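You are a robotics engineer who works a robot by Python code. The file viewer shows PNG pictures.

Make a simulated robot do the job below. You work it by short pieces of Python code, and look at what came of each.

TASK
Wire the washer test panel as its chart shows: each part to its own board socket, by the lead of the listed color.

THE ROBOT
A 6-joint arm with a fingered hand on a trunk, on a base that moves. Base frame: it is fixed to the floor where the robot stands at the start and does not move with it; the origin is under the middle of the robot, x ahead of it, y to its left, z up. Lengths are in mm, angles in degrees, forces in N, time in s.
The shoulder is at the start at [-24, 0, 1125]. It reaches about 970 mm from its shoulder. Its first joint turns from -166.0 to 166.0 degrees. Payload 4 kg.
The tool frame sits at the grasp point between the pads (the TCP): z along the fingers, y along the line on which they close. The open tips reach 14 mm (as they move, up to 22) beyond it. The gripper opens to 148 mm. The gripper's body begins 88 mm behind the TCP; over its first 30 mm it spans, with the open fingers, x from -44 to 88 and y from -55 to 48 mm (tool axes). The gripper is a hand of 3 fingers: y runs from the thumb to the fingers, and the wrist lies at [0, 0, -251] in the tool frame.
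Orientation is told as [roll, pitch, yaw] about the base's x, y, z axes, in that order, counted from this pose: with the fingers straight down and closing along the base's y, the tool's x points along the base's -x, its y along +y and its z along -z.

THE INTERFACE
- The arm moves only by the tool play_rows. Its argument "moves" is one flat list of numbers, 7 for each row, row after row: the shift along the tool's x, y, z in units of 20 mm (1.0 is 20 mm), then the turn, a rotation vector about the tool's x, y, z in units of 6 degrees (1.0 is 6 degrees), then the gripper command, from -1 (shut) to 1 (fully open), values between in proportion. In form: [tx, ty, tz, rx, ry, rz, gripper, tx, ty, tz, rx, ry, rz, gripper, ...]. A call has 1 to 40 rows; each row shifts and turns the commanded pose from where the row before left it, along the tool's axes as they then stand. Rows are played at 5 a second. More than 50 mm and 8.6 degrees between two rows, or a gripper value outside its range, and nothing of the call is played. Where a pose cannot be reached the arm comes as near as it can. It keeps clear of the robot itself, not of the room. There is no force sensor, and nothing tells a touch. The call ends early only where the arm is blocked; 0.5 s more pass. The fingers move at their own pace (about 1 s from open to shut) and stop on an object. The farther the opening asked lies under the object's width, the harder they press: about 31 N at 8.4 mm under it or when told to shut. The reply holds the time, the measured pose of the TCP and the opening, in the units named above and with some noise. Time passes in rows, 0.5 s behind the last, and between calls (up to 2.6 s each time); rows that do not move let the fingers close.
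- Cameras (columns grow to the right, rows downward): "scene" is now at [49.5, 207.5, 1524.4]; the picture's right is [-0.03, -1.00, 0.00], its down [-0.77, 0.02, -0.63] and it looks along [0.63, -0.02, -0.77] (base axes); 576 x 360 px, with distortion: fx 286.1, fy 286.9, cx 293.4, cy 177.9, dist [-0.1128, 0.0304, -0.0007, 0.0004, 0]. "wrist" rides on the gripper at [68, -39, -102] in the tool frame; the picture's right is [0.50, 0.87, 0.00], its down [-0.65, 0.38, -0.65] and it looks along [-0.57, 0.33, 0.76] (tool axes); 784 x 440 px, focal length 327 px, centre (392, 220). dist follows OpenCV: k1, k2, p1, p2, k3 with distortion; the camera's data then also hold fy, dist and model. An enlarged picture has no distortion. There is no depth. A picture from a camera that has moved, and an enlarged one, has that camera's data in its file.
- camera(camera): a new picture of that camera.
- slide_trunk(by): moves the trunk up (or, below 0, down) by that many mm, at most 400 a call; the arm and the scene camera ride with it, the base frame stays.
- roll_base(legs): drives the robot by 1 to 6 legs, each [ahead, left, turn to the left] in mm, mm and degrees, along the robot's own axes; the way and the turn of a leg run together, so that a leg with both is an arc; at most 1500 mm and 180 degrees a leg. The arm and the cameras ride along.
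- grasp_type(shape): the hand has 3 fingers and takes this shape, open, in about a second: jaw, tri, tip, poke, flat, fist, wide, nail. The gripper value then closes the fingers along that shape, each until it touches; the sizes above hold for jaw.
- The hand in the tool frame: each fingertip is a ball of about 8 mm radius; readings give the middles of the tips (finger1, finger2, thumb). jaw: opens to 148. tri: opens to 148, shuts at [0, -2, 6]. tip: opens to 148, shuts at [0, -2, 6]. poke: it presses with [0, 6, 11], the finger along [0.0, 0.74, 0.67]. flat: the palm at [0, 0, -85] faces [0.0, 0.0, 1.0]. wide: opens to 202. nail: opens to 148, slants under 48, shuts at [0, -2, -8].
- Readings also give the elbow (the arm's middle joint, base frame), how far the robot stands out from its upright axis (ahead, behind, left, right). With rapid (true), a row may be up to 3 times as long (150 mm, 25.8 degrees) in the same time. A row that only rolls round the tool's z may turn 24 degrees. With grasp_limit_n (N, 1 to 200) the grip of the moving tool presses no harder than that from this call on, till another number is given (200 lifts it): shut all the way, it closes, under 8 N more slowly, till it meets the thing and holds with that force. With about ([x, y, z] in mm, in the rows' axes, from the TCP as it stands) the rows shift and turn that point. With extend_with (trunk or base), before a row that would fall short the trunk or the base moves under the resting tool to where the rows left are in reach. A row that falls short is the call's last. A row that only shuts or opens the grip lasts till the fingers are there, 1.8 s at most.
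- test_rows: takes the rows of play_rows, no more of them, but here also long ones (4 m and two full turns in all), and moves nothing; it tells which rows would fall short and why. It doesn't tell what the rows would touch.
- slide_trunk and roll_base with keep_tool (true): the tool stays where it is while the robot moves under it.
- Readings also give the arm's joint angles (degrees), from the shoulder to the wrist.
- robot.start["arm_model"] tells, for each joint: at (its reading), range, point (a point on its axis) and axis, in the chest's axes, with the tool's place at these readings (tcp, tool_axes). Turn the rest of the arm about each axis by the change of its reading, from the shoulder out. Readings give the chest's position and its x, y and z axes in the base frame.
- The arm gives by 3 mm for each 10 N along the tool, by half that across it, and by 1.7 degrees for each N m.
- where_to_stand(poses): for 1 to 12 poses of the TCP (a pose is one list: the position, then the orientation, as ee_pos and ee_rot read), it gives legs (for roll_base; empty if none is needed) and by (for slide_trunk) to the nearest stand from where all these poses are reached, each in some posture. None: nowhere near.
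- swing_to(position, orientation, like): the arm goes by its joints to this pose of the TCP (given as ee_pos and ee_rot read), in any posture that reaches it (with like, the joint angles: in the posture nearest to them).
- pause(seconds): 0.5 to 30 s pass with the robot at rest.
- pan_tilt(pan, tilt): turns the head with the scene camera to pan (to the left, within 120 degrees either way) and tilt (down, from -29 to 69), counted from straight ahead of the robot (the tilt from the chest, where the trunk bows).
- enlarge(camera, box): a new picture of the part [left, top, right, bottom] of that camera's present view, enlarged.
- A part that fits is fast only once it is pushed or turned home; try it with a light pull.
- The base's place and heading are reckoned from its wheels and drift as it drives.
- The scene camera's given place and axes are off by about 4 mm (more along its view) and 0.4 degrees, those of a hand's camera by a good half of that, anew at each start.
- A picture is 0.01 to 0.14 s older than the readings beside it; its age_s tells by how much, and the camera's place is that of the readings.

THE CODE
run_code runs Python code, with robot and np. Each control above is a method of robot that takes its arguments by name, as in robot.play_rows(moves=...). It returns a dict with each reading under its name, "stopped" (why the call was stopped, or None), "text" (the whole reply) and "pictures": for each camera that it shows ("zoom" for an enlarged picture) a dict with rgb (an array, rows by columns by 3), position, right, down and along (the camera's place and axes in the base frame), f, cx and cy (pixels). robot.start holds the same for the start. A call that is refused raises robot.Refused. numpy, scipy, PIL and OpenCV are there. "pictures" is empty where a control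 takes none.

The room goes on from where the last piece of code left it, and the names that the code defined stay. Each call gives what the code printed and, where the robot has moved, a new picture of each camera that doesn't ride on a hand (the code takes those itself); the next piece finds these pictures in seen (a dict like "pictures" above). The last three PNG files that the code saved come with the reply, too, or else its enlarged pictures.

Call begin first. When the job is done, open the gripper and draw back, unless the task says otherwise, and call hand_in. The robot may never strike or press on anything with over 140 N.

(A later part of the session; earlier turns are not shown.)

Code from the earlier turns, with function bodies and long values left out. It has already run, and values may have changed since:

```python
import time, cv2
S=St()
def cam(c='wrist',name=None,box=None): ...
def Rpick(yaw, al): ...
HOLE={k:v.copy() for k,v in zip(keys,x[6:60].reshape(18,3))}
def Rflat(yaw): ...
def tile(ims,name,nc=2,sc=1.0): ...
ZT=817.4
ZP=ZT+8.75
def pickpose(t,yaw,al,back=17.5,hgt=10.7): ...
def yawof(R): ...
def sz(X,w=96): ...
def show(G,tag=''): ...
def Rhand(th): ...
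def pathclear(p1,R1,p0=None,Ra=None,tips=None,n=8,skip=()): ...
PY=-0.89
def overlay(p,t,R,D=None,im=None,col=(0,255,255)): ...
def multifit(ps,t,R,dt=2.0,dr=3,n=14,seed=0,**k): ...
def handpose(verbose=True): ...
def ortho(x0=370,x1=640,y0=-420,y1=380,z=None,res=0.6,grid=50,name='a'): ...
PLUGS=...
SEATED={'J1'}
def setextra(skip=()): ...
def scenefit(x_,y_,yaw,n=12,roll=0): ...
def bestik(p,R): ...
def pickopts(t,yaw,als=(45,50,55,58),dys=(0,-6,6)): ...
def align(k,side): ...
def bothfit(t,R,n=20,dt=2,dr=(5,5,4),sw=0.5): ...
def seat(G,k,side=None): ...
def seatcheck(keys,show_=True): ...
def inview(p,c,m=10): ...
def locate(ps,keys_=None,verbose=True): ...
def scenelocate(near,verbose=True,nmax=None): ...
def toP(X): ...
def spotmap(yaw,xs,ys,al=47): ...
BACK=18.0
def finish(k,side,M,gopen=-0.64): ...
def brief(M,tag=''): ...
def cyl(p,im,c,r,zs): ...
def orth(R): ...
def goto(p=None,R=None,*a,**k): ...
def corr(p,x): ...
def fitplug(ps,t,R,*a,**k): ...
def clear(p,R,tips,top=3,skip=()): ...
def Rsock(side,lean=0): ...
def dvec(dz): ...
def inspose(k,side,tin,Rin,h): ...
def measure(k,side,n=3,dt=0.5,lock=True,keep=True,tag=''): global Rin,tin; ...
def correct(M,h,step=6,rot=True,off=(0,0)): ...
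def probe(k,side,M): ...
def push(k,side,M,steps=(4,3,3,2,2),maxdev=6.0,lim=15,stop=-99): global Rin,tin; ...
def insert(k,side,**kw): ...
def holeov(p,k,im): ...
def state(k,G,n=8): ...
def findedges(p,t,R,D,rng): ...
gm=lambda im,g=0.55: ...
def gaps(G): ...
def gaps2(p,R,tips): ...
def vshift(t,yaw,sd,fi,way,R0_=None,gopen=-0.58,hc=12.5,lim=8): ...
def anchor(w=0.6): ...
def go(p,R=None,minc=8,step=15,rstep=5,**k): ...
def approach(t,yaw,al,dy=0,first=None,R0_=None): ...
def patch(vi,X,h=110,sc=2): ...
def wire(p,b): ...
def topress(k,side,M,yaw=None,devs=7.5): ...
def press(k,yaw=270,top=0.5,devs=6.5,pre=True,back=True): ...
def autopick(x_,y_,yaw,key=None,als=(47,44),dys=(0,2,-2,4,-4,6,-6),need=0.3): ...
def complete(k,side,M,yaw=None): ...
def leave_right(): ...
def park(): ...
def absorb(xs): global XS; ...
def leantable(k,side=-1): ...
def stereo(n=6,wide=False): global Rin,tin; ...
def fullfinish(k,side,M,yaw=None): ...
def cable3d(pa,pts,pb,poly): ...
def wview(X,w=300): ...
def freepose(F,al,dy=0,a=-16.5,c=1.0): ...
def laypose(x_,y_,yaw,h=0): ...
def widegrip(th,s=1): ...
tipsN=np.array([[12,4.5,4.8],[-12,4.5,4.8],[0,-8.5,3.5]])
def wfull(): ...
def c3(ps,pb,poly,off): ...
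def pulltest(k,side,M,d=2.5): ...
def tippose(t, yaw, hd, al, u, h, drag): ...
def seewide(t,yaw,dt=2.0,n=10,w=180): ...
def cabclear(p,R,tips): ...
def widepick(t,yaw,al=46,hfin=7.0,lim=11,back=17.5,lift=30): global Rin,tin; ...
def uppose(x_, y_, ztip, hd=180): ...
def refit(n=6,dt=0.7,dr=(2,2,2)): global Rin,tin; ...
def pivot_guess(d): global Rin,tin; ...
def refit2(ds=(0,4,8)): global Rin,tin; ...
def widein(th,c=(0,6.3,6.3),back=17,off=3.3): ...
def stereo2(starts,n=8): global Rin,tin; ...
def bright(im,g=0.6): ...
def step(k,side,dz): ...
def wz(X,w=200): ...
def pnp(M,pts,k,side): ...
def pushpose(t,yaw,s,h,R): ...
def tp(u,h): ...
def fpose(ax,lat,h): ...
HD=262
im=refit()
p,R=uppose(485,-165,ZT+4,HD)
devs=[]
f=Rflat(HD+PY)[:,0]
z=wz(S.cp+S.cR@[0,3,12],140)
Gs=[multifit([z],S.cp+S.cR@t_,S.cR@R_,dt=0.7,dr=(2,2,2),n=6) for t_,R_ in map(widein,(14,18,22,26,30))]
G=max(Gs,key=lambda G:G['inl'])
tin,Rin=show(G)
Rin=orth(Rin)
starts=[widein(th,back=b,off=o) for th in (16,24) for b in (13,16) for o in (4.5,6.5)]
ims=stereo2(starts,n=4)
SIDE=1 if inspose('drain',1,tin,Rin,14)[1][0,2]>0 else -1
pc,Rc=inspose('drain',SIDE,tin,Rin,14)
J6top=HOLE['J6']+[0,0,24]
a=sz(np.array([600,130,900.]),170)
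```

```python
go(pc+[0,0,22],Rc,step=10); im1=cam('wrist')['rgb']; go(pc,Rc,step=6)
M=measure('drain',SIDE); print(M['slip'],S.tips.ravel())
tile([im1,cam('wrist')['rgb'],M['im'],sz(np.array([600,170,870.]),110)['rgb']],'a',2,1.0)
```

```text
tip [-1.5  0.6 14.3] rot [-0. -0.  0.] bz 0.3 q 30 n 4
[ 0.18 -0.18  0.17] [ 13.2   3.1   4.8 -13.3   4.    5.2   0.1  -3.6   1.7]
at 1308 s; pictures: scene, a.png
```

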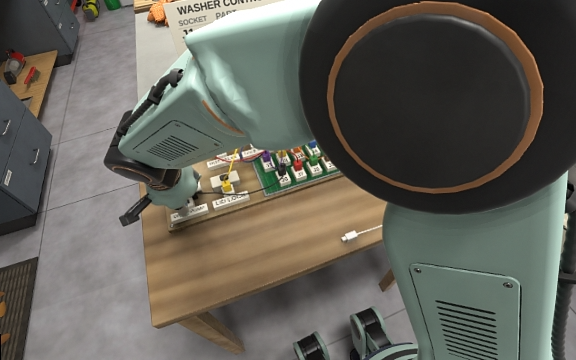

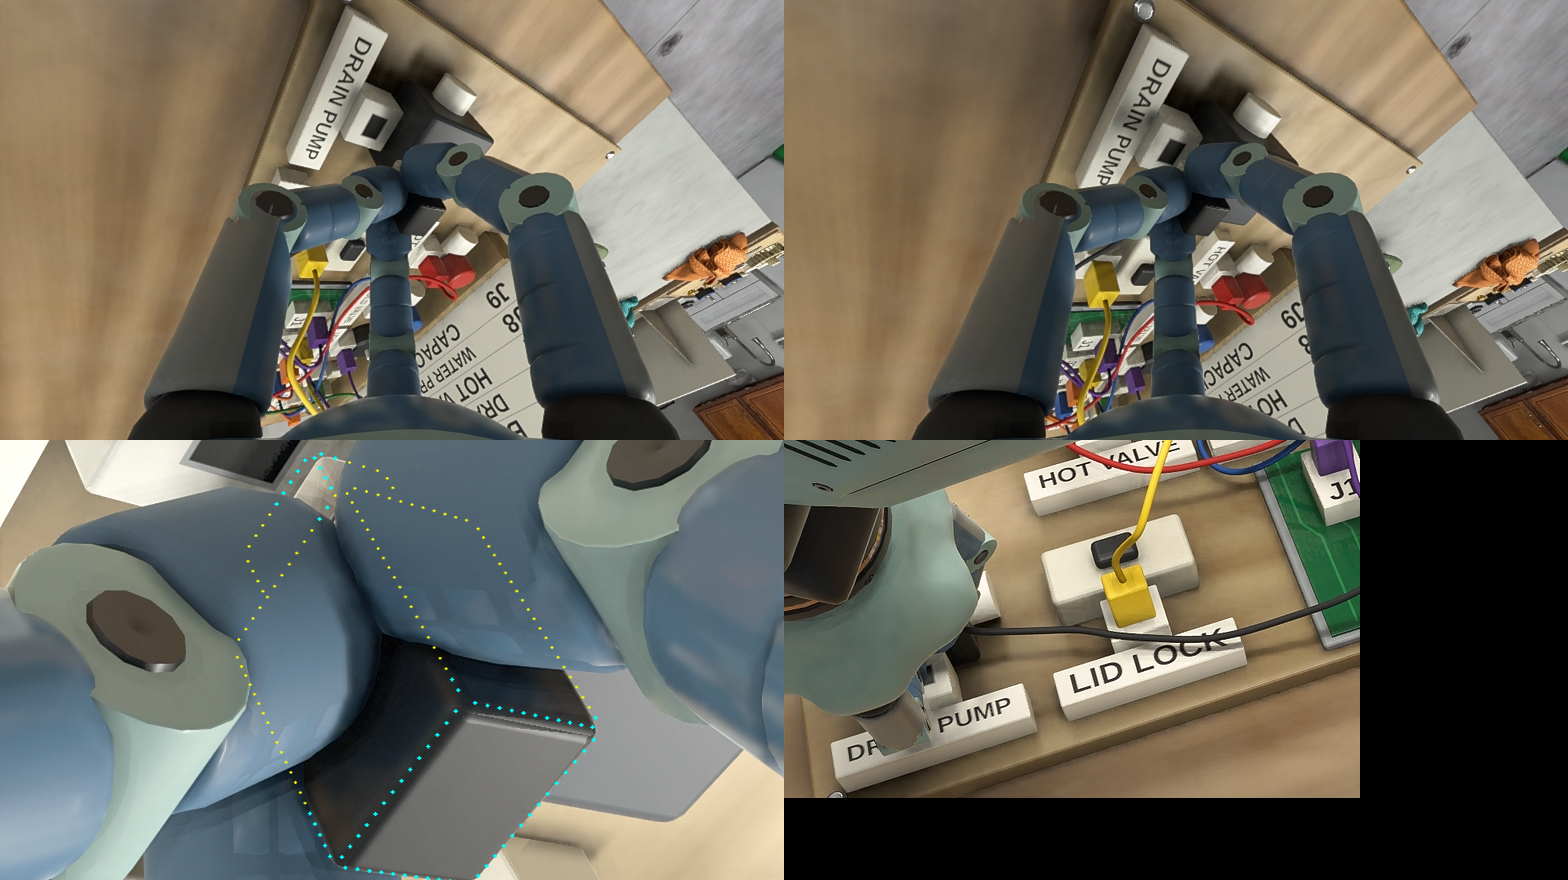

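```python
tin0,Rin0=tin.copy(),Rin.copy()
M=align('drain',SIDE); print(tin-tin0); im0=M['im']
M=probe('drain',SIDE,M); print(M['slip'])
tile([im0,M['im']],'a',2,1.0)
```

```text
tip [-1.6  0.6 14.3] rot [-0.  0.  1.] bz 0.3 q 32 n 4
 tip [-0.6 -0.1  7.8] rot [-0.  0. -0.] bz 0.1 q 33 n 3
 tip [0.4 0.  2.7] rot [0. 0. 0.] bz 0.4 q 33 n 3
[-0.05 -0.12  0.02]
probe tip [-0.4 -0.5 -0.3] rot [ 0.  0. -0.] bz 2.7 q 24 n 2
up tip [ 0.2 -0.4  3.3] rot [0. 0. 0.] bz 0.7 q 32 n 2
retry tip [-0.8  1.   2.1] rot [-0.  0. -0.] bz 0.3 q 32 n 3
probe tip [-1.7  0.1 -1.9] rot [ 0.  0. -0.] bz 1.3 q 28 n 3
[-0.1   0.18 -0.12]
at 1313 s; pictures: scene, a.png
```

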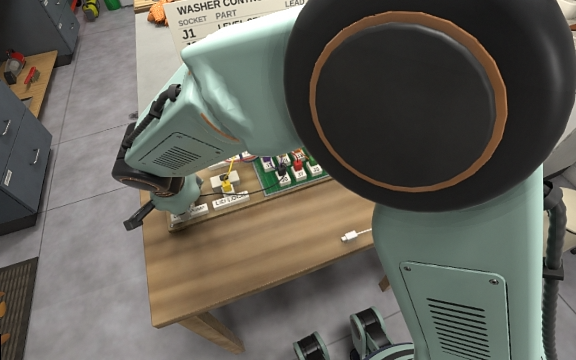

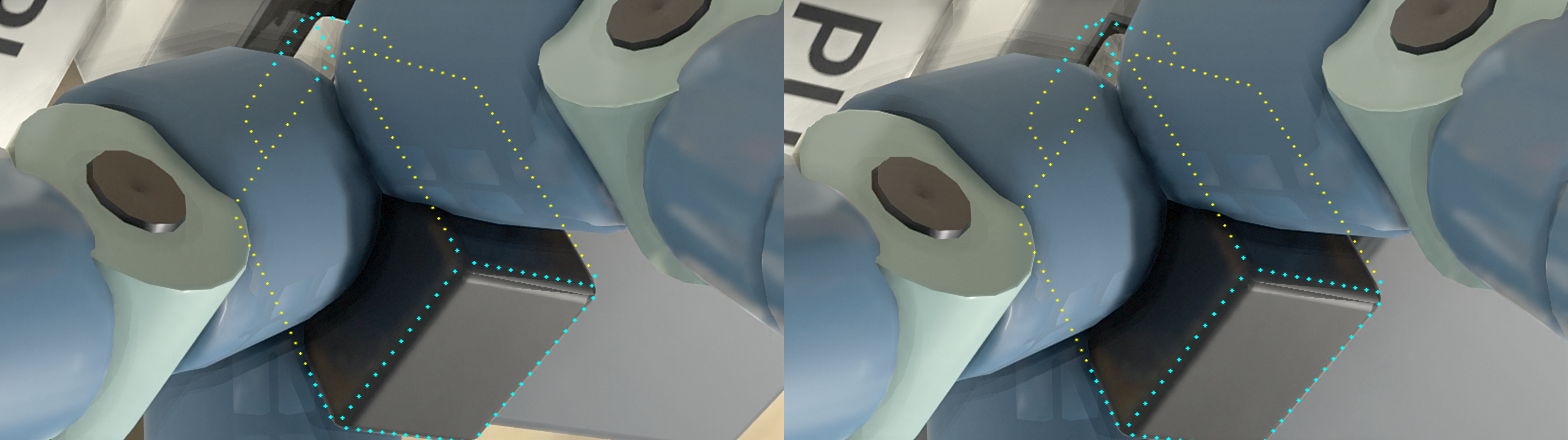

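```python
b0=M['b0']; goto(g=-1,grasp_limit_n=18,quiet=True); ims=[]
for dz in (3,2.5,2.5,2.5):
    M=step('drain',SIDE,dz); ims.append(M['z']['rgb']); print(clear(M['pt'],M['Rt'],S.tips,2),S.log[-1][0].round(1))
    if M['dev']>5.8: break
tile(ims,'a',2,0.9)
```

```text
push tip [-1.6  0.4 -3.1] rot [ 0.  0. -0.] bz 2.7 q 25 n 3
   dev 2.4 slip [-0.1  0.6 -0.3] [ 13.2   3.1   4.8 -13.3   4.    5.2   0.3  -3.5   2.2]
[(6.9, 'drain', 3), (11.5, 'motor', 3)] [-0.6 -1.1  3.8]
push tip [-1.9  0.2 -4.3] rot [ 0.  0. -0.] bz 3.8 q 23 n 3
   dev 3.5 slip [-0.3  0.7 -0.5] [ 13.2   3.1   4.8 -13.3   4.    5.2   0.3  -3.5   2.2]
[(5.6, 'drain', 3), (11.6, 'motor', 3)] [-2.2 -2.1  4. ]
push tip [-1.4 -0.1 -5.9] rot [ 0. -0. -0.] bz 4.6 q 23 n 3
   dev 4.3 slip [-0.4  0.9 -0.6] [ 13.2   3.1   4.8 -13.3   4.    5.2  -0.1  -3.    1.4]
[(4.1, 'drain', 6), (11.2, 'motor', 3)] [-2.1 -1.4  4.6]
push tip [-1.5  0.1 -8.6] rot [ 0.  0. -0.] bz 4.3 q 29 n 2
   dev 4.0 slip [-0.5  1.  -0.6] [ 13.2   3.1   4.8 -13.3   4.    5.2  -0.1  -3.    1.4]
[(1.3, 'drain', 6), (9.2, 'labelsL', 2)] [-1.4 -1.4  3.4]
at 1316 s; pictures: scene, a.png
```

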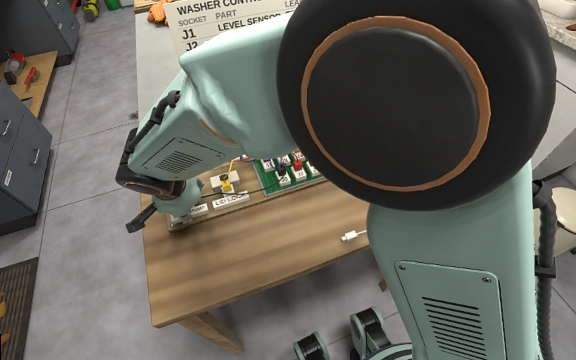

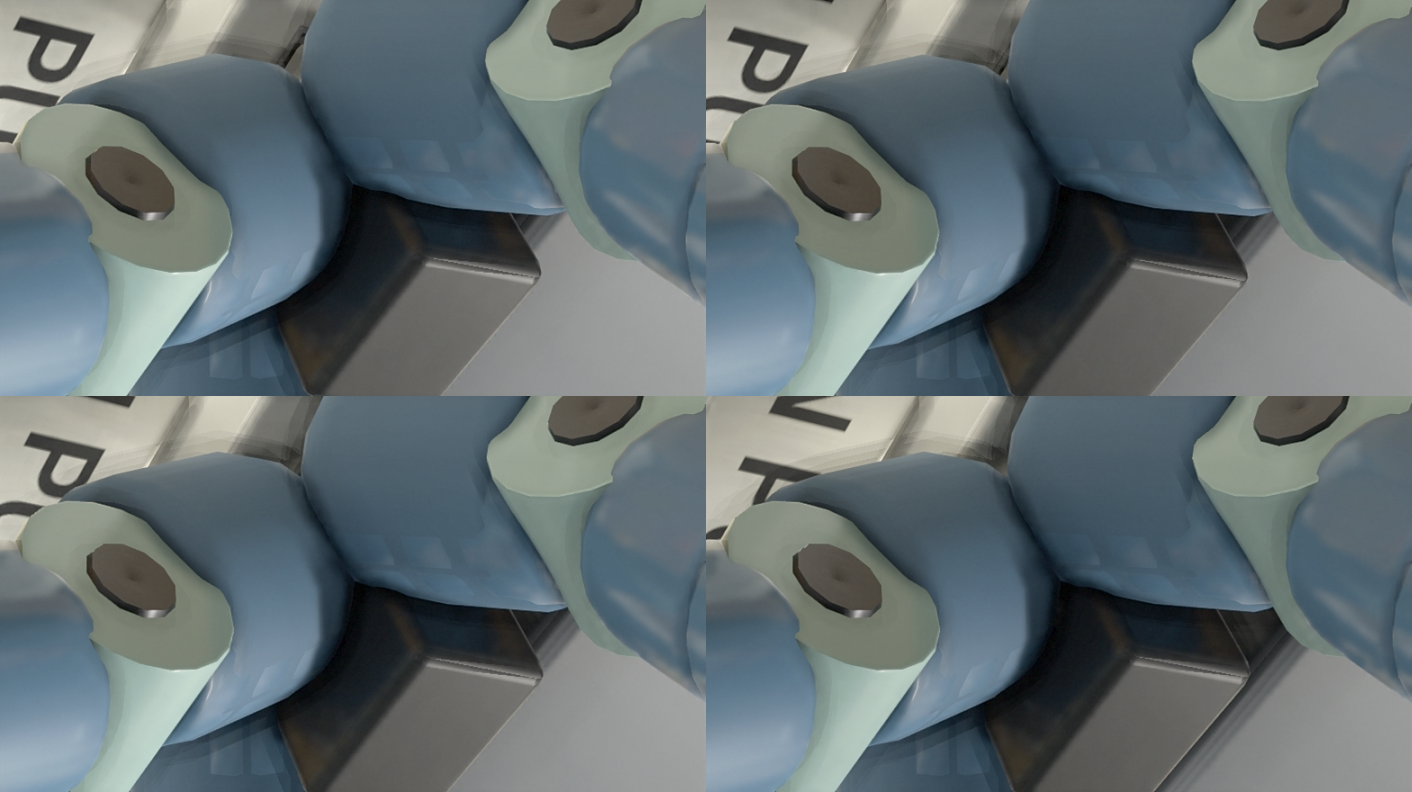

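```python
M=step('drain',SIDE,1.5)
goto(S.cp+[0,0,M['dev']],step=2,quiet=True); pa,_,_=handpose(False)
goto(S.cp+[0,0,2.5],step=1.5,quiet=True); pb,_,_=handpose(False); print('hand rose',(pb-pa).round(2),'bias',(pb-S.cp).round(1),S.log[-1][0].round(1))
goto(S.cp+[0,0,-2.0],step=1.5,quiet=True)
goto(S.cp+[0,0,1],g=-0.7,quiet=True); print(S.w,S.tips.ravel()); goto(S.cp+[0,0,10],step=3,quiet=True); goto(g=-0.6,quiet=True); SEATED.add('drain'); setextra(); goto(S.cp+[0,0,13],step=5,quiet=True)
G=bothfit(HOLE['drain']+[0,0,0.8],Rsock(1),n=10,dt=0.8,dr=(2,2,2)); seat(G,'drain')
tile(G['ims']+[cam('wrist')['rgb']],'a',3,0.7)
```

```text
push tip [-1.4  0.2 -8.7] rot [ 0.  0. -0.] bz 5.6 q 29 n 2
   dev 5.3 slip [-0.5  1.  -0.6] [ 13.2   3.1   4.8 -13.3   4.    5.2  -0.1  -3.    1.4]
hand rose [ 0.35 -0.04  0.97] bias [-2.6 -1.1 -1. ] [-1.1 -1.2 -1.2]
22.9 [ 17.5  11.3   5.7 -17.3  10.6   6.3  -0.6 -19.2   5.7]
drain seat [ 0.37  0.09 -0.15] [ 0.44 -1.68  1.47] 102.7 167
at 1322 s; pictures: scene, a.png
```

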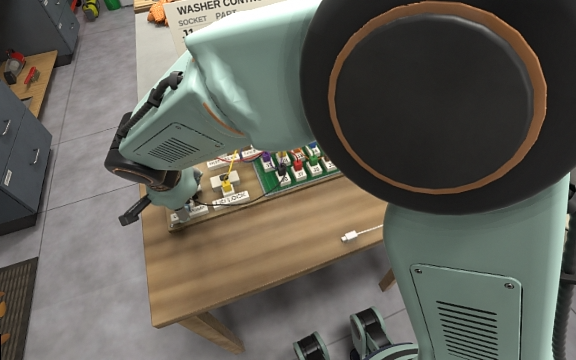

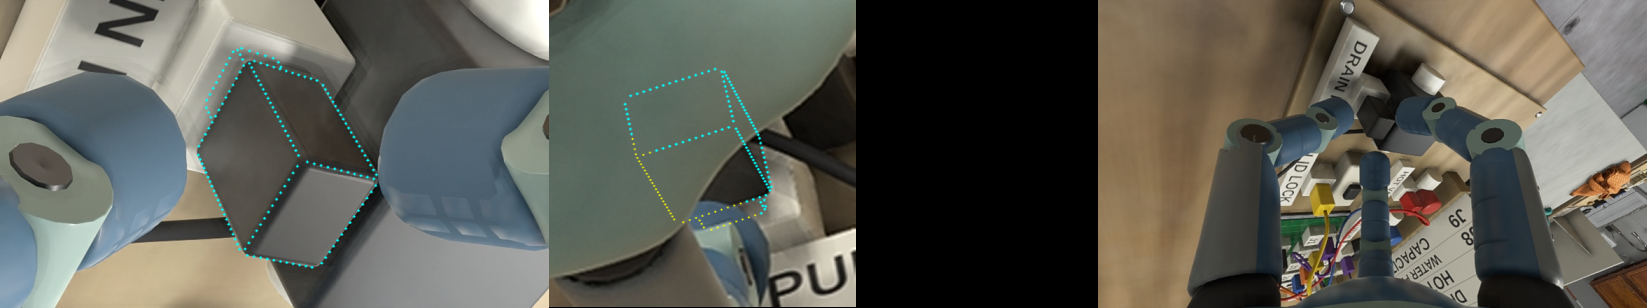

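```python
ims=press('drain',180,top=0.5,devs=6,pre=False,back=False)
goto(S.cp+[0,0,30],step=8); goto(S.cp+[-15,0,100],step=20); anchor(); S.gam=1.0
go([520,100,1060],Rpick(200,0),step=30,rstep=7); park()
o=ortho(380,780,-420,300,res=0.6); seatcheck(['drain','J6','lid']);
```

```text
press (height,dev) [(0.9, 2.4), (0.8, 5.3), (1.1, 7.1)] w 3.9
drain seat [-0.    0.1  -0.56] [ 0.08 -0.18  1.26] 128.3 173
drain seat [-0.01  0.02  0.34] [-0.3  -2.54  0.71] 73.8 123
J6 seat [-0.   -0.01  0.49] [-0.25 -3.13  0.83] 61.1 117
lid seat [-0.   -0.03  0.36] [ 0.   -2.59  0.96] 77.1 154
at 1338 s; pictures: scene, a.png
```

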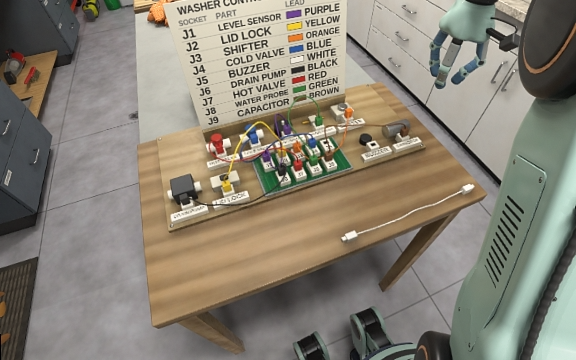

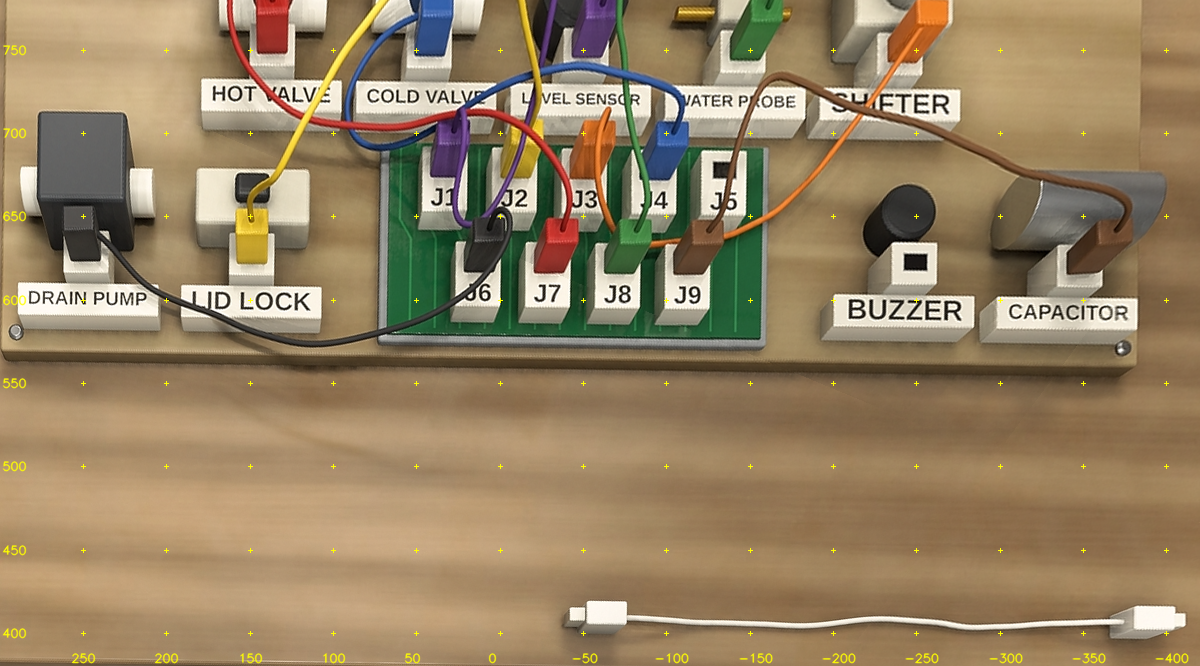

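```python
setextra(skip=('wR',)); pickopts(np.array([408,-400,ZP]),-88,als=(47,),dys=(0,))
for k,sd in (('J5',-1),('buzz',-1),('buzz',1)):
    p,R=inspose(k,sd,np.array([-0.2,0.7,20]),Rhand(28),-9); print(k,sd,clear(p,R,tipsN,3),cabclear(p,R,tipsN)[:2],bestik(p,R))
pp,Rp=pickpose(np.array([408,-400,ZP]),-88,47,hgt=14,back=BACK); print(pathclear(pp-Rp[:,2]*25+[0,0,80],Rp))
a=sz(np.array([408,-400,ZP]),96); tile([a['rgb']],'a',1)
```

```text
47 0 [(98.4, 'panel', -36), (108.0, 'labelsR', -36), (129.1, 'cap', -36)] [  31.   12.  138. -102.   34.  -25.]
J5 -1 [(-1.3, 'J5', 5), (14.2, 'PJ9', -7), (17.5, 'board', 5)] [(6, 'brown', -50, [636.0, -140.0, 921.0]), (28, 'green', -37, [733.0, -126.0, 907.0])] [  23.14   29.32   83.75   32.2    71.09 -126.98]
buzz -1 [(-1.3, 'buzz', 5), (8.0, 'Pcap', -42), (10.0, 'labelsR', 5)] [(-4, 'brown', -46, [609.0, -304.0, 890.0]), (130, 'green', -37, [727.0, -133.0, 876.0])] [  35.63   31.17   82.5    30.17   76.53 -137.5 ]
buzz 1 [(-1.3, 'buzz', 5), (10.3, 'labelsR', 5), (10.8, 'buzz', 6)] [(7, 'brown', -24, [624.0, -219.0, 905.0]), (36, 'green', -110, [735.0, -119.0, 923.0])] [  8.68  17.46 104.02 -35.5   48.99 106.58]
((96.5, 'table', 8), 'minj5', 35, 'err', 0, 'qend', array([ 30.,  -4., 136., -74.,  35., -58.]))
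at 1338 s; pictures: a.png
```

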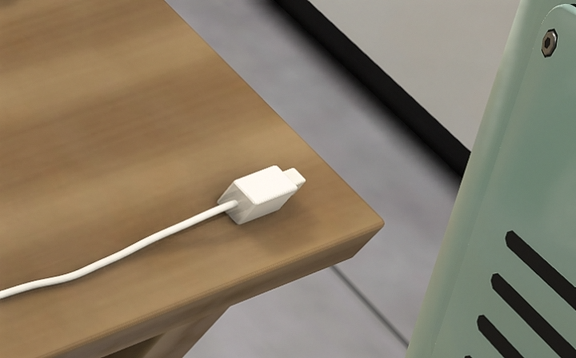

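```python
G=autopick(408,-400,-88,'wR'); print(tin,Rin)
```

```text
scenefit [ 406.32 -396.87  826.15] [  0.17   0.36 -90.68] 133.5 174
grip ((97.3, 'panel', -36), 47, 0)
plug [ 405.91 -400.03  825.73] d [-0.4  -3.15 -0.42] rpy [ -0.28   0.42 -90.95] 116.9 147
plug [ 405.21 -399.69  826.1 ] d [-0.71  0.34  0.36] rpy [ -0.22   0.3  -90.86] 117.2 148
closed 13.8 [ 12.8   3.7   4.5 -12.7   3.3   5.   -0.4 -14.1   4.6]
lifted 13.1 [ 12.5   4.9   5.6 -12.7   3.3   5.   -0.5 -11.2   3.7]
 inhand t [ 0.22 -1.59 19.81] axis [-0.   -0.53  0.85] theta 31.9 thin [-1.    0.01  0.  ] 75.2 84
[ 0.22 -1.59 19.81] [[-0.   -1.   -0.01]
 [-0.53  0.01 -0.85]
 [ 0.85  0.   -0.53]]
at 1349 s; pictures: scene, a.png
```

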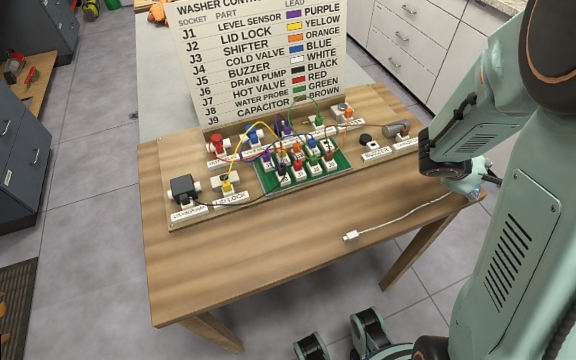

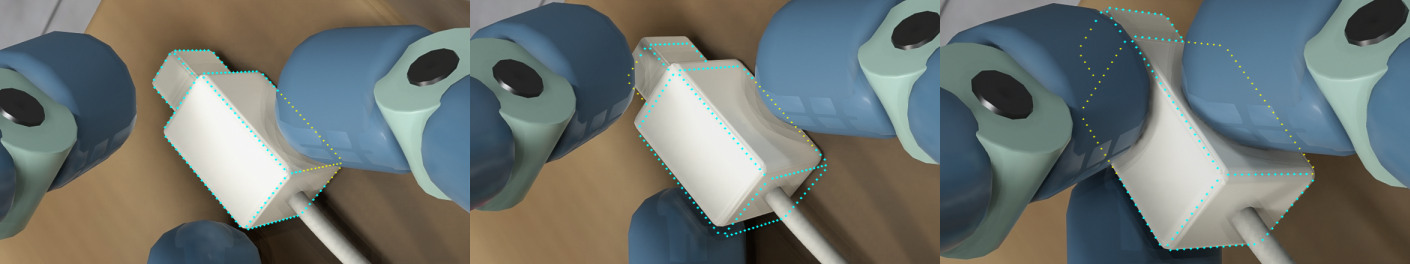

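```python
goto(g=-1,grasp_limit_n=14,quiet=True); Rin=orth(Rin); R2=Rsock(-1)@Rin.T
go([490,-390,890],Rpick(272,25),step=15,rstep=6)
go([570,-335,955],Rpick(272,-5),step=15,rstep=6)
go([650,-260,970],R2,step=15,rstep=6)
go([690,-185,970],R2,step=15,rstep=6)
print(S.w,S.tips.ravel())
ims=stereo2([(tin,Rin),(np.array([0,0.5,19.8]),Rhand(28))]); tile(ims,'a',2,0.9)
```

```text
13.3 [ 12.1   4.2   5.  -10.8   5.    5.4   0.1 -10.    3.4]
stereo [ 0.62 -0.52 19.57] axis [ -0.94 -48.09  87.67] thin [-99.98   1.91  -0.03] 81.5 148 [0.02 0.03 0.02] n 8 scene True
at 1359 s; pictures: scene, a.png
```

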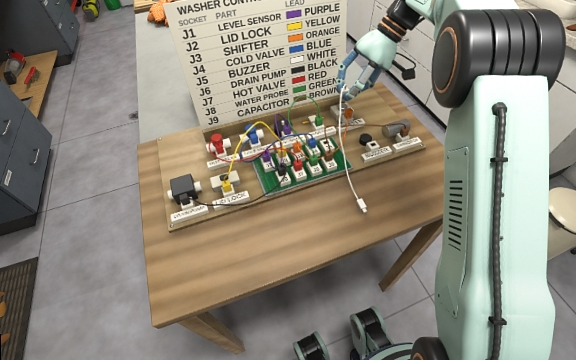

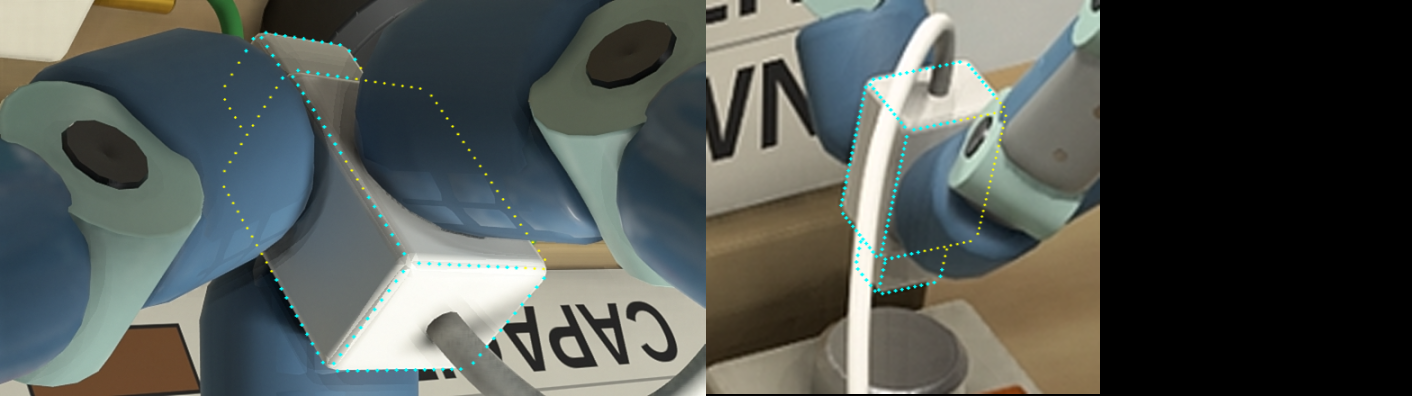

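```python
p,R=inspose('J5',-1,tin,Rin,14); print(p,clear(*inspose('J5',-1,tin,Rin,-9),S.tips,3))
go([p[0]+8,p[1],965],R,step=15); go(p+[8,0,25],R,step=10); im1=cam('wrist')['rgb']; go(p,R,step=6,minc=4)
M=measure('J5',-1)
a=sz(np.array([610,-140,880.]),130)
tile([im1,cam('wrist')['rgb'],a['rgb'],M['im']],'a',2,1.0)
```

```text
[ 656.7  -130.93  891.94] [(-1.7, 'J5', 4), (14.4, 'PJ9', -6), (16.9, 'board', 4)]
 tip [-0.5 -2.3 14.7] rot [ 0.  0. -0.] bz 0.7 q 50 n 8
at 1363 s; pictures: scene, a.png
```

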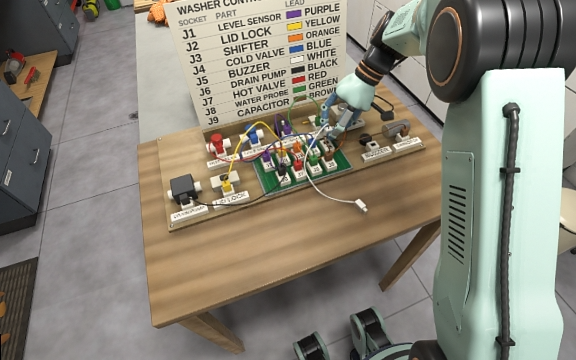

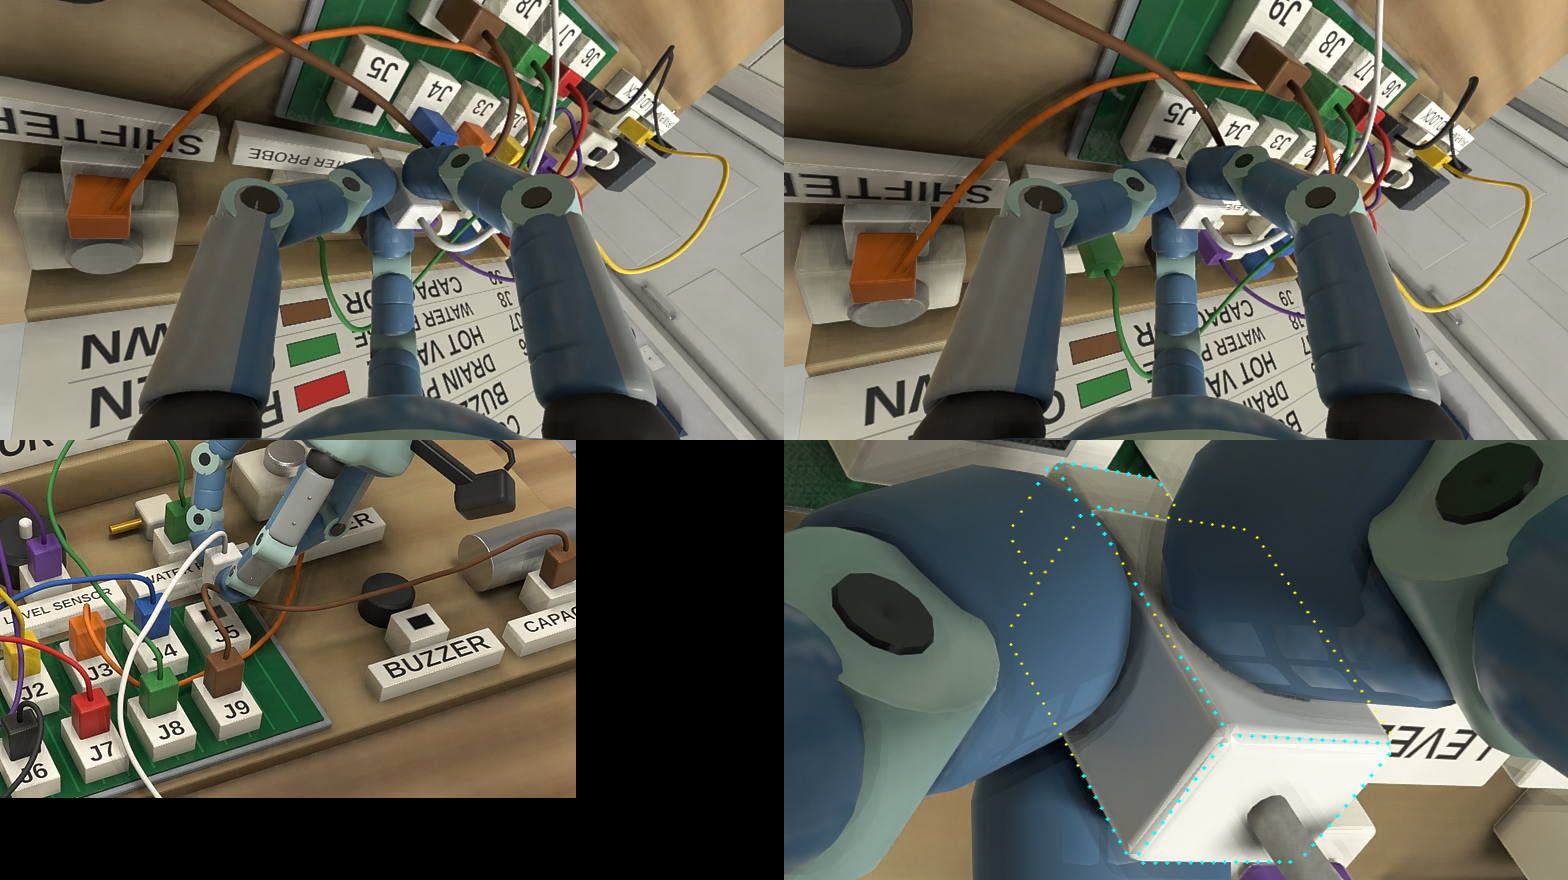

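```python
M=align('J5',-1)
a=sz(HOLE['J5']+[0,0,12],60); z0=wz(HOLE['J5']+[-8,0,10],260)['rgb']
tile([a['rgb'],z0],'a',2,1.0)
```

```text
tip [-0.5 -2.2 14.7] rot [ 0. -0. -0.] bz 0.7 q 53 n 8
 tip [-0.2  1.3  8. ] rot [1. 0. 0.] bz 0.6 q 49 n 5
 tip [-0.6 -0.2  2.5] rot [ 0.  0. -0.] bz 0.5 q 53 n 2
 tip [ 0.9 -0.5  2.1] rot [ 0. -0. -0.] bz 0.1 q 56 n 4
at 1365 s; pictures: scene, a.png
```

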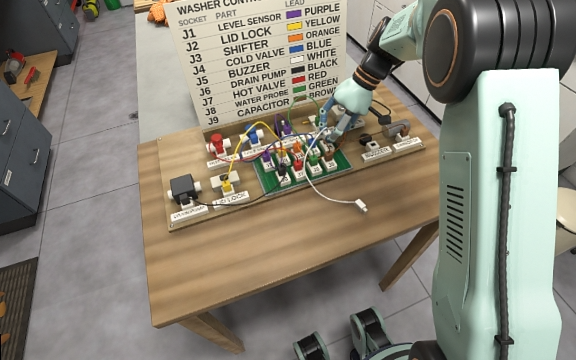

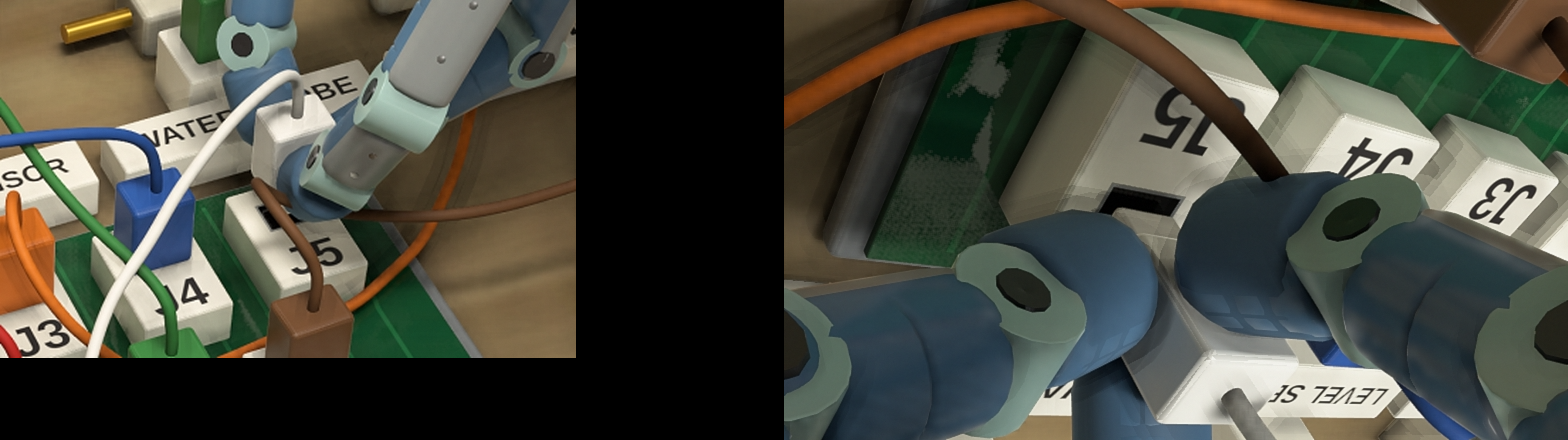

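```python
M=measure('J5',-1)
if np.abs(M['e'][:2]).max()>0.5: correct(M,2.5,rot=False,off=0.45*M['e'][:2]); M=measure('J5',-1)
M=probe('J5',-1,M); M=push('J5',-1,M,lim=16)
a=sz(HOLE['J5']+[0,0,12],60); tile([M['im'],a['rgb']],'a',2,1.0)
```

```text
tip [ 0.9 -0.5  2.1] rot [ 0. -0. -0.] bz 0.1 q 56 n 4
 tip [-0.1 -0.1  2.1] rot [ 0. -0. -0.] bz -0.2 q 55 n 5
probe tip [ 0.2 -0.1 -1.5] rot [ 0. -0. -0.] bz 1.0 q 35 n 3
push tip [ 0.5  1.2 -2.4] rot [ 4. -2.  1.] bz 3.0 q 44 n 4
push tip [ 0.5  1.2 -4.2] rot [ 3. -2.  4.] bz 4.1 q 40 n 4
push tip [ 0.3  0.9 -6.8] rot [ 3. -2.  2.] bz 4.4 q 45 n 5
push tip [ 0.3  0.9 -7.9] rot [ 3. -2.  2.] bz 5.0 q 44 n 5
push tip [ 0.4  0.8 -8.4] rot [ 3. -3.  2.] bz 6.3 q 39 n 5
home dev 6.5 slip [-0.06  2.19 -1.15]
at 1370 s; pictures: scene, a.png
```

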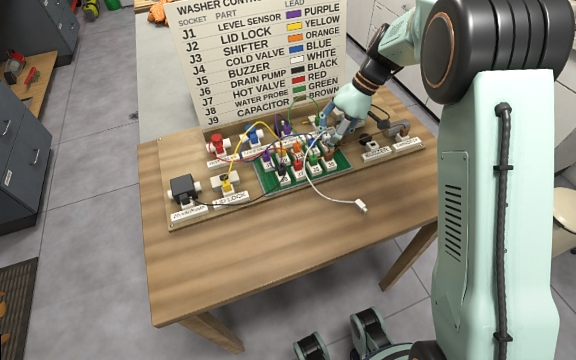

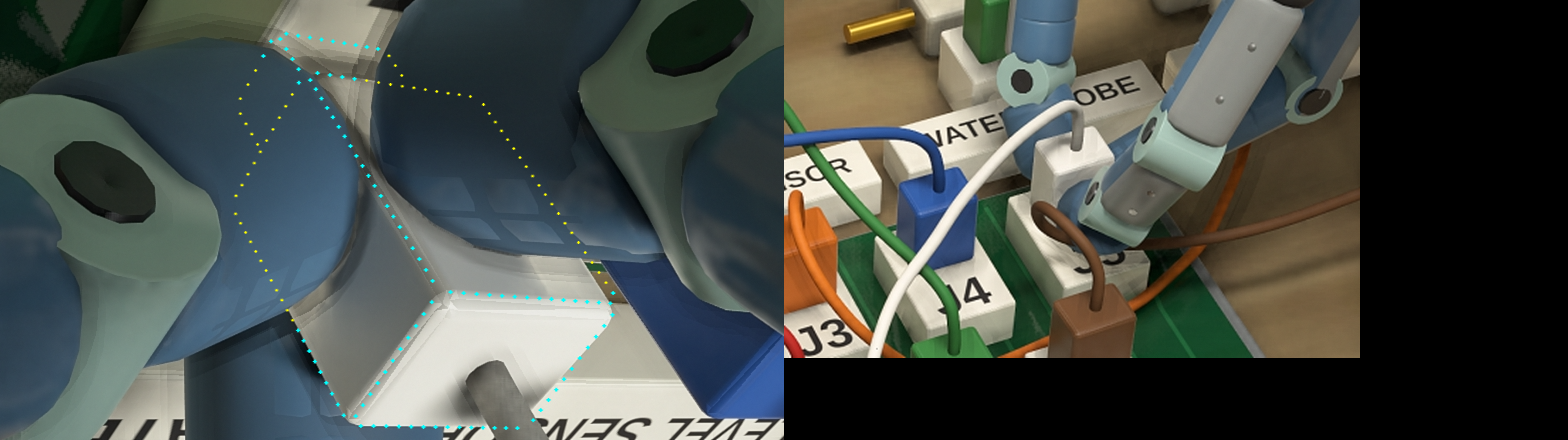

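```python
M2=pulltest('J5',-1,M)
if M2['e'][2]<-6.5 and M2['n']>0:
    ims=topress('J5',-1,M); tile(ims+[cam('wrist')['rgb']],'a',2,0.8)
else: tile([M2['im']],'a',1)
```

```text
pull tip [ 0.3 -0.2 -8.2] rot [ 2. -3.  1.] bz -1.0 q 32 n 2
hand rose 0.94 of 2.5
press (height,dev) [(1.2, 2.6), (0.9, 5.3), (0.5, 7.9)] w 5.5
J5 seat [-0.37 -0.01  1.04] [ 0.61 -1.63 -0.62] 80.7 131
at 1385 s; pictures: scene, a.png
```

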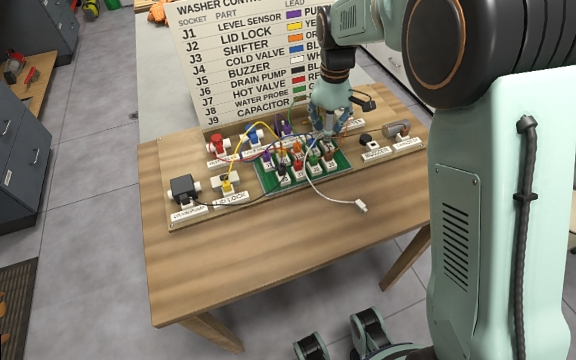

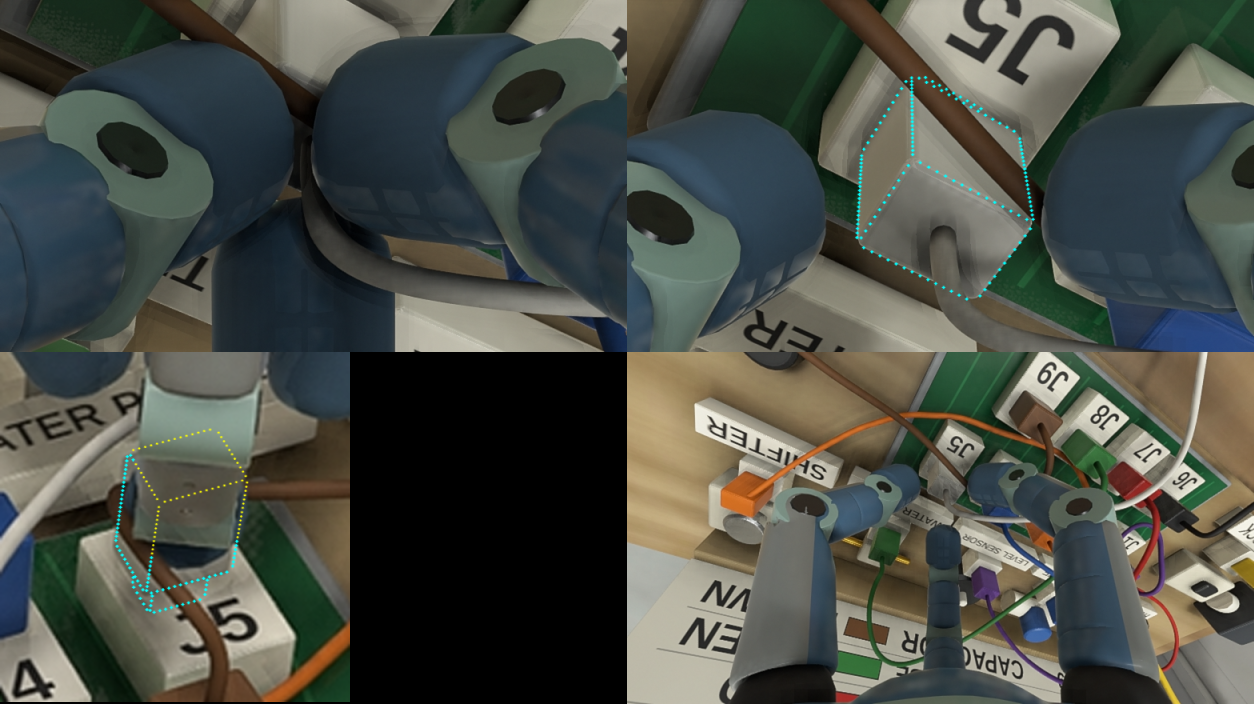

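```python
goto(S.cp+[0,0,25],step=8); goto(S.cp+[0,-10,60],step=15); anchor(); PLUGS.clear(); setextra(); park()
o=ortho(380,780,-420,120,res=0.5); ims=seatcheck(['J5','J9','J4','cap']); tile(ims,'b',4,0.8)
```

```text
J5 seat [ 0.01  0.02 -0.59] [0.16 0.16 0.86] 46.9 97
J9 seat [ 0.02  0.04 -0.03] [-0.85 -0.54  2.79] 62.4 143
J4 seat [0.01 0.02 0.52] [-1.45 -3.45  0.59] 59.2 123
cap seat [0.03 0.02 0.83] [-7.58 -0.32  1.04] 56.9 110
at 1389 s; pictures: scene, a.png, b.png
```

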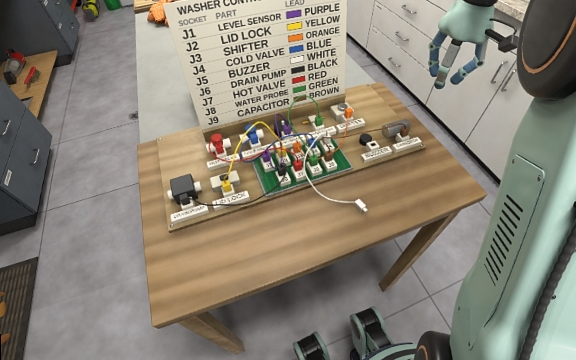

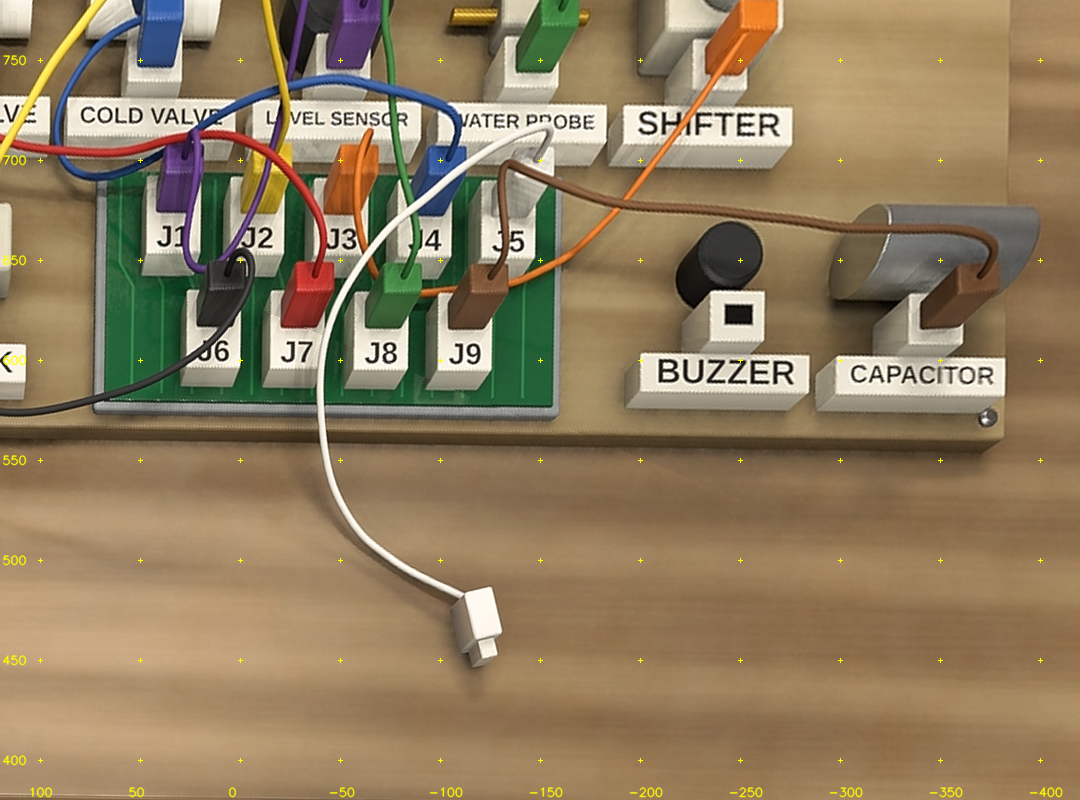

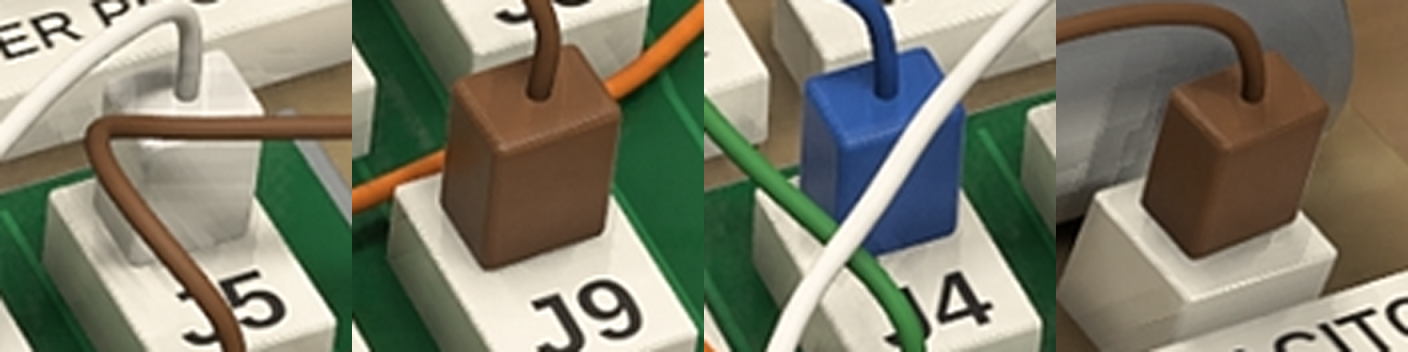

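```python
F=scenefit(459,-121,193); pickopts(F['t'],yawof(F['R']),als=(44,47),dys=(0,4)); tile([F['im']],'a',1,0.7)
```

```text
scenefit [ 458.01 -120.52  826.15] [   1.04    0.46 -166.91] 102.6 155
44 0 [(16.4, 'PJ9', -112), (23.3, 'PJ8', -112), (27.4, 'J9', -112)] [  5.  28.  99. -12.  84. -13.]
44 4 [(17.6, 'PJ9', -112), (22.1, 'PJ8', -112), (27.5, 'panel', -36)] [  4.  28. 100. -14.  83. -14.]
47 0 [(10.3, 'PJ9', -112), (17.3, 'PJ8', -112), (21.9, 'J9', -112)] [  5.  30.  97. -12.  87. -12.]
47 4 [(11.6, 'PJ9', -112), (15.9, 'PJ8', -112), (22.6, 'J9', -112)] [  3.  30.  98. -14.  86. -14.]
at 1389 s; pictures: a.png
```

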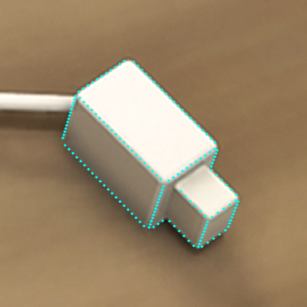

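```python
G=autopick(458,-120.5,193.1,als=(45,)); print(tin,Rin)
```

```text
scenefit [ 458.02 -120.53  826.15] [   0.75    0.44 -166.83] 107.3 152
grip ((14.4, 'PJ9', -112), 45, 0)
plug [ 456.33 -121.5   826.15] d [-1.69 -0.97  0.  ] rpy [  -0.33   -0.03 -167.25] 125.5 152
plug [ 456.14 -121.29  826.63] d [-0.19  0.21  0.48] rpy [  -0.17    0.02 -166.94] 118.8 158
closed 15.2 [ 13.3   4.5   5.7 -12.1   4.3   4.8   0.2 -15.6   6. ]
lifted 13.6 [ 13.3   4.5   5.7 -11.1   3.8   4.5  -0.1 -10.6   3.8]
 inhand t [ 0.51 -1.42 20.24] axis [-0.01 -0.53  0.85] theta 31.8 thin [-1.    0.01 -0.  ] 65.8 87
[ 0.51 -1.42 20.24] [[-0.01 -1.   -0.  ]
 [-0.53  0.01 -0.85]
 [ 0.85 -0.   -0.53]]
at 1401 s; pictures: scene, a.png
```

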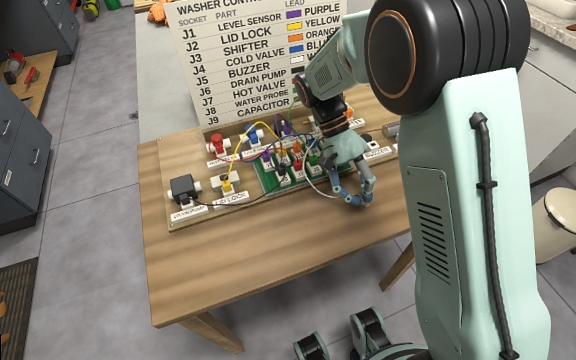

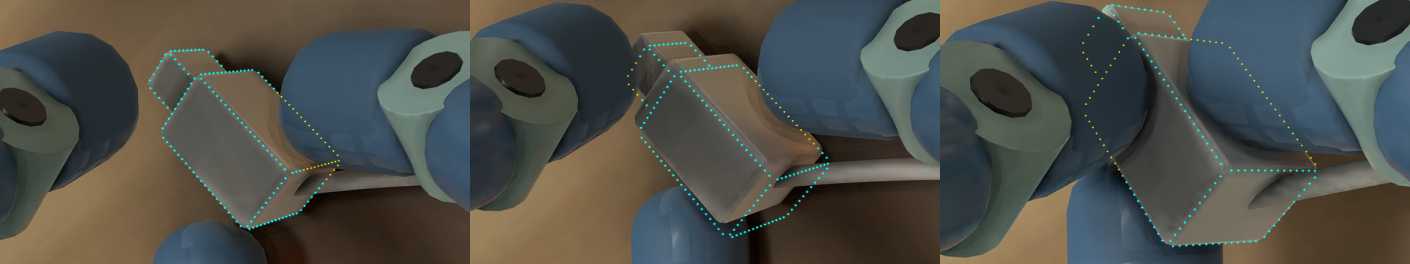

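```python
goto(g=-1,grasp_limit_n=14,quiet=True); Rin=orth(Rin); R2=Rsock(-1)@Rin.T
go([470,-160,895],Rpick(225,20),step=15,rstep=6)
go([505,-215,915],Rpick(265,-5),step=15,rstep=6)
go([545,-235,918],R2,step=15,rstep=6)
print(S.w,S.tips.ravel())
ims=stereo2([(tin,Rin),(np.array([0,0.,19.8]),Rhand(28))]); tile(ims+[sz(np.array([590,-170,880.]),140)['rgb']],'a',3,0.7)
```

```text
12.6 [ 13.2   5.2   4.7 -10.9   4.7   4.2  -0.1  -9.6   4.7]
stereo [ 0.97 -0.24 19.76] axis [ -0.91 -47.32  88.09] thin [-99.99   0.81  -0.59] 98.3 177 [0.02 0.03 0.02] n 4 scene True
at 1407 s; pictures: scene, a.png
```

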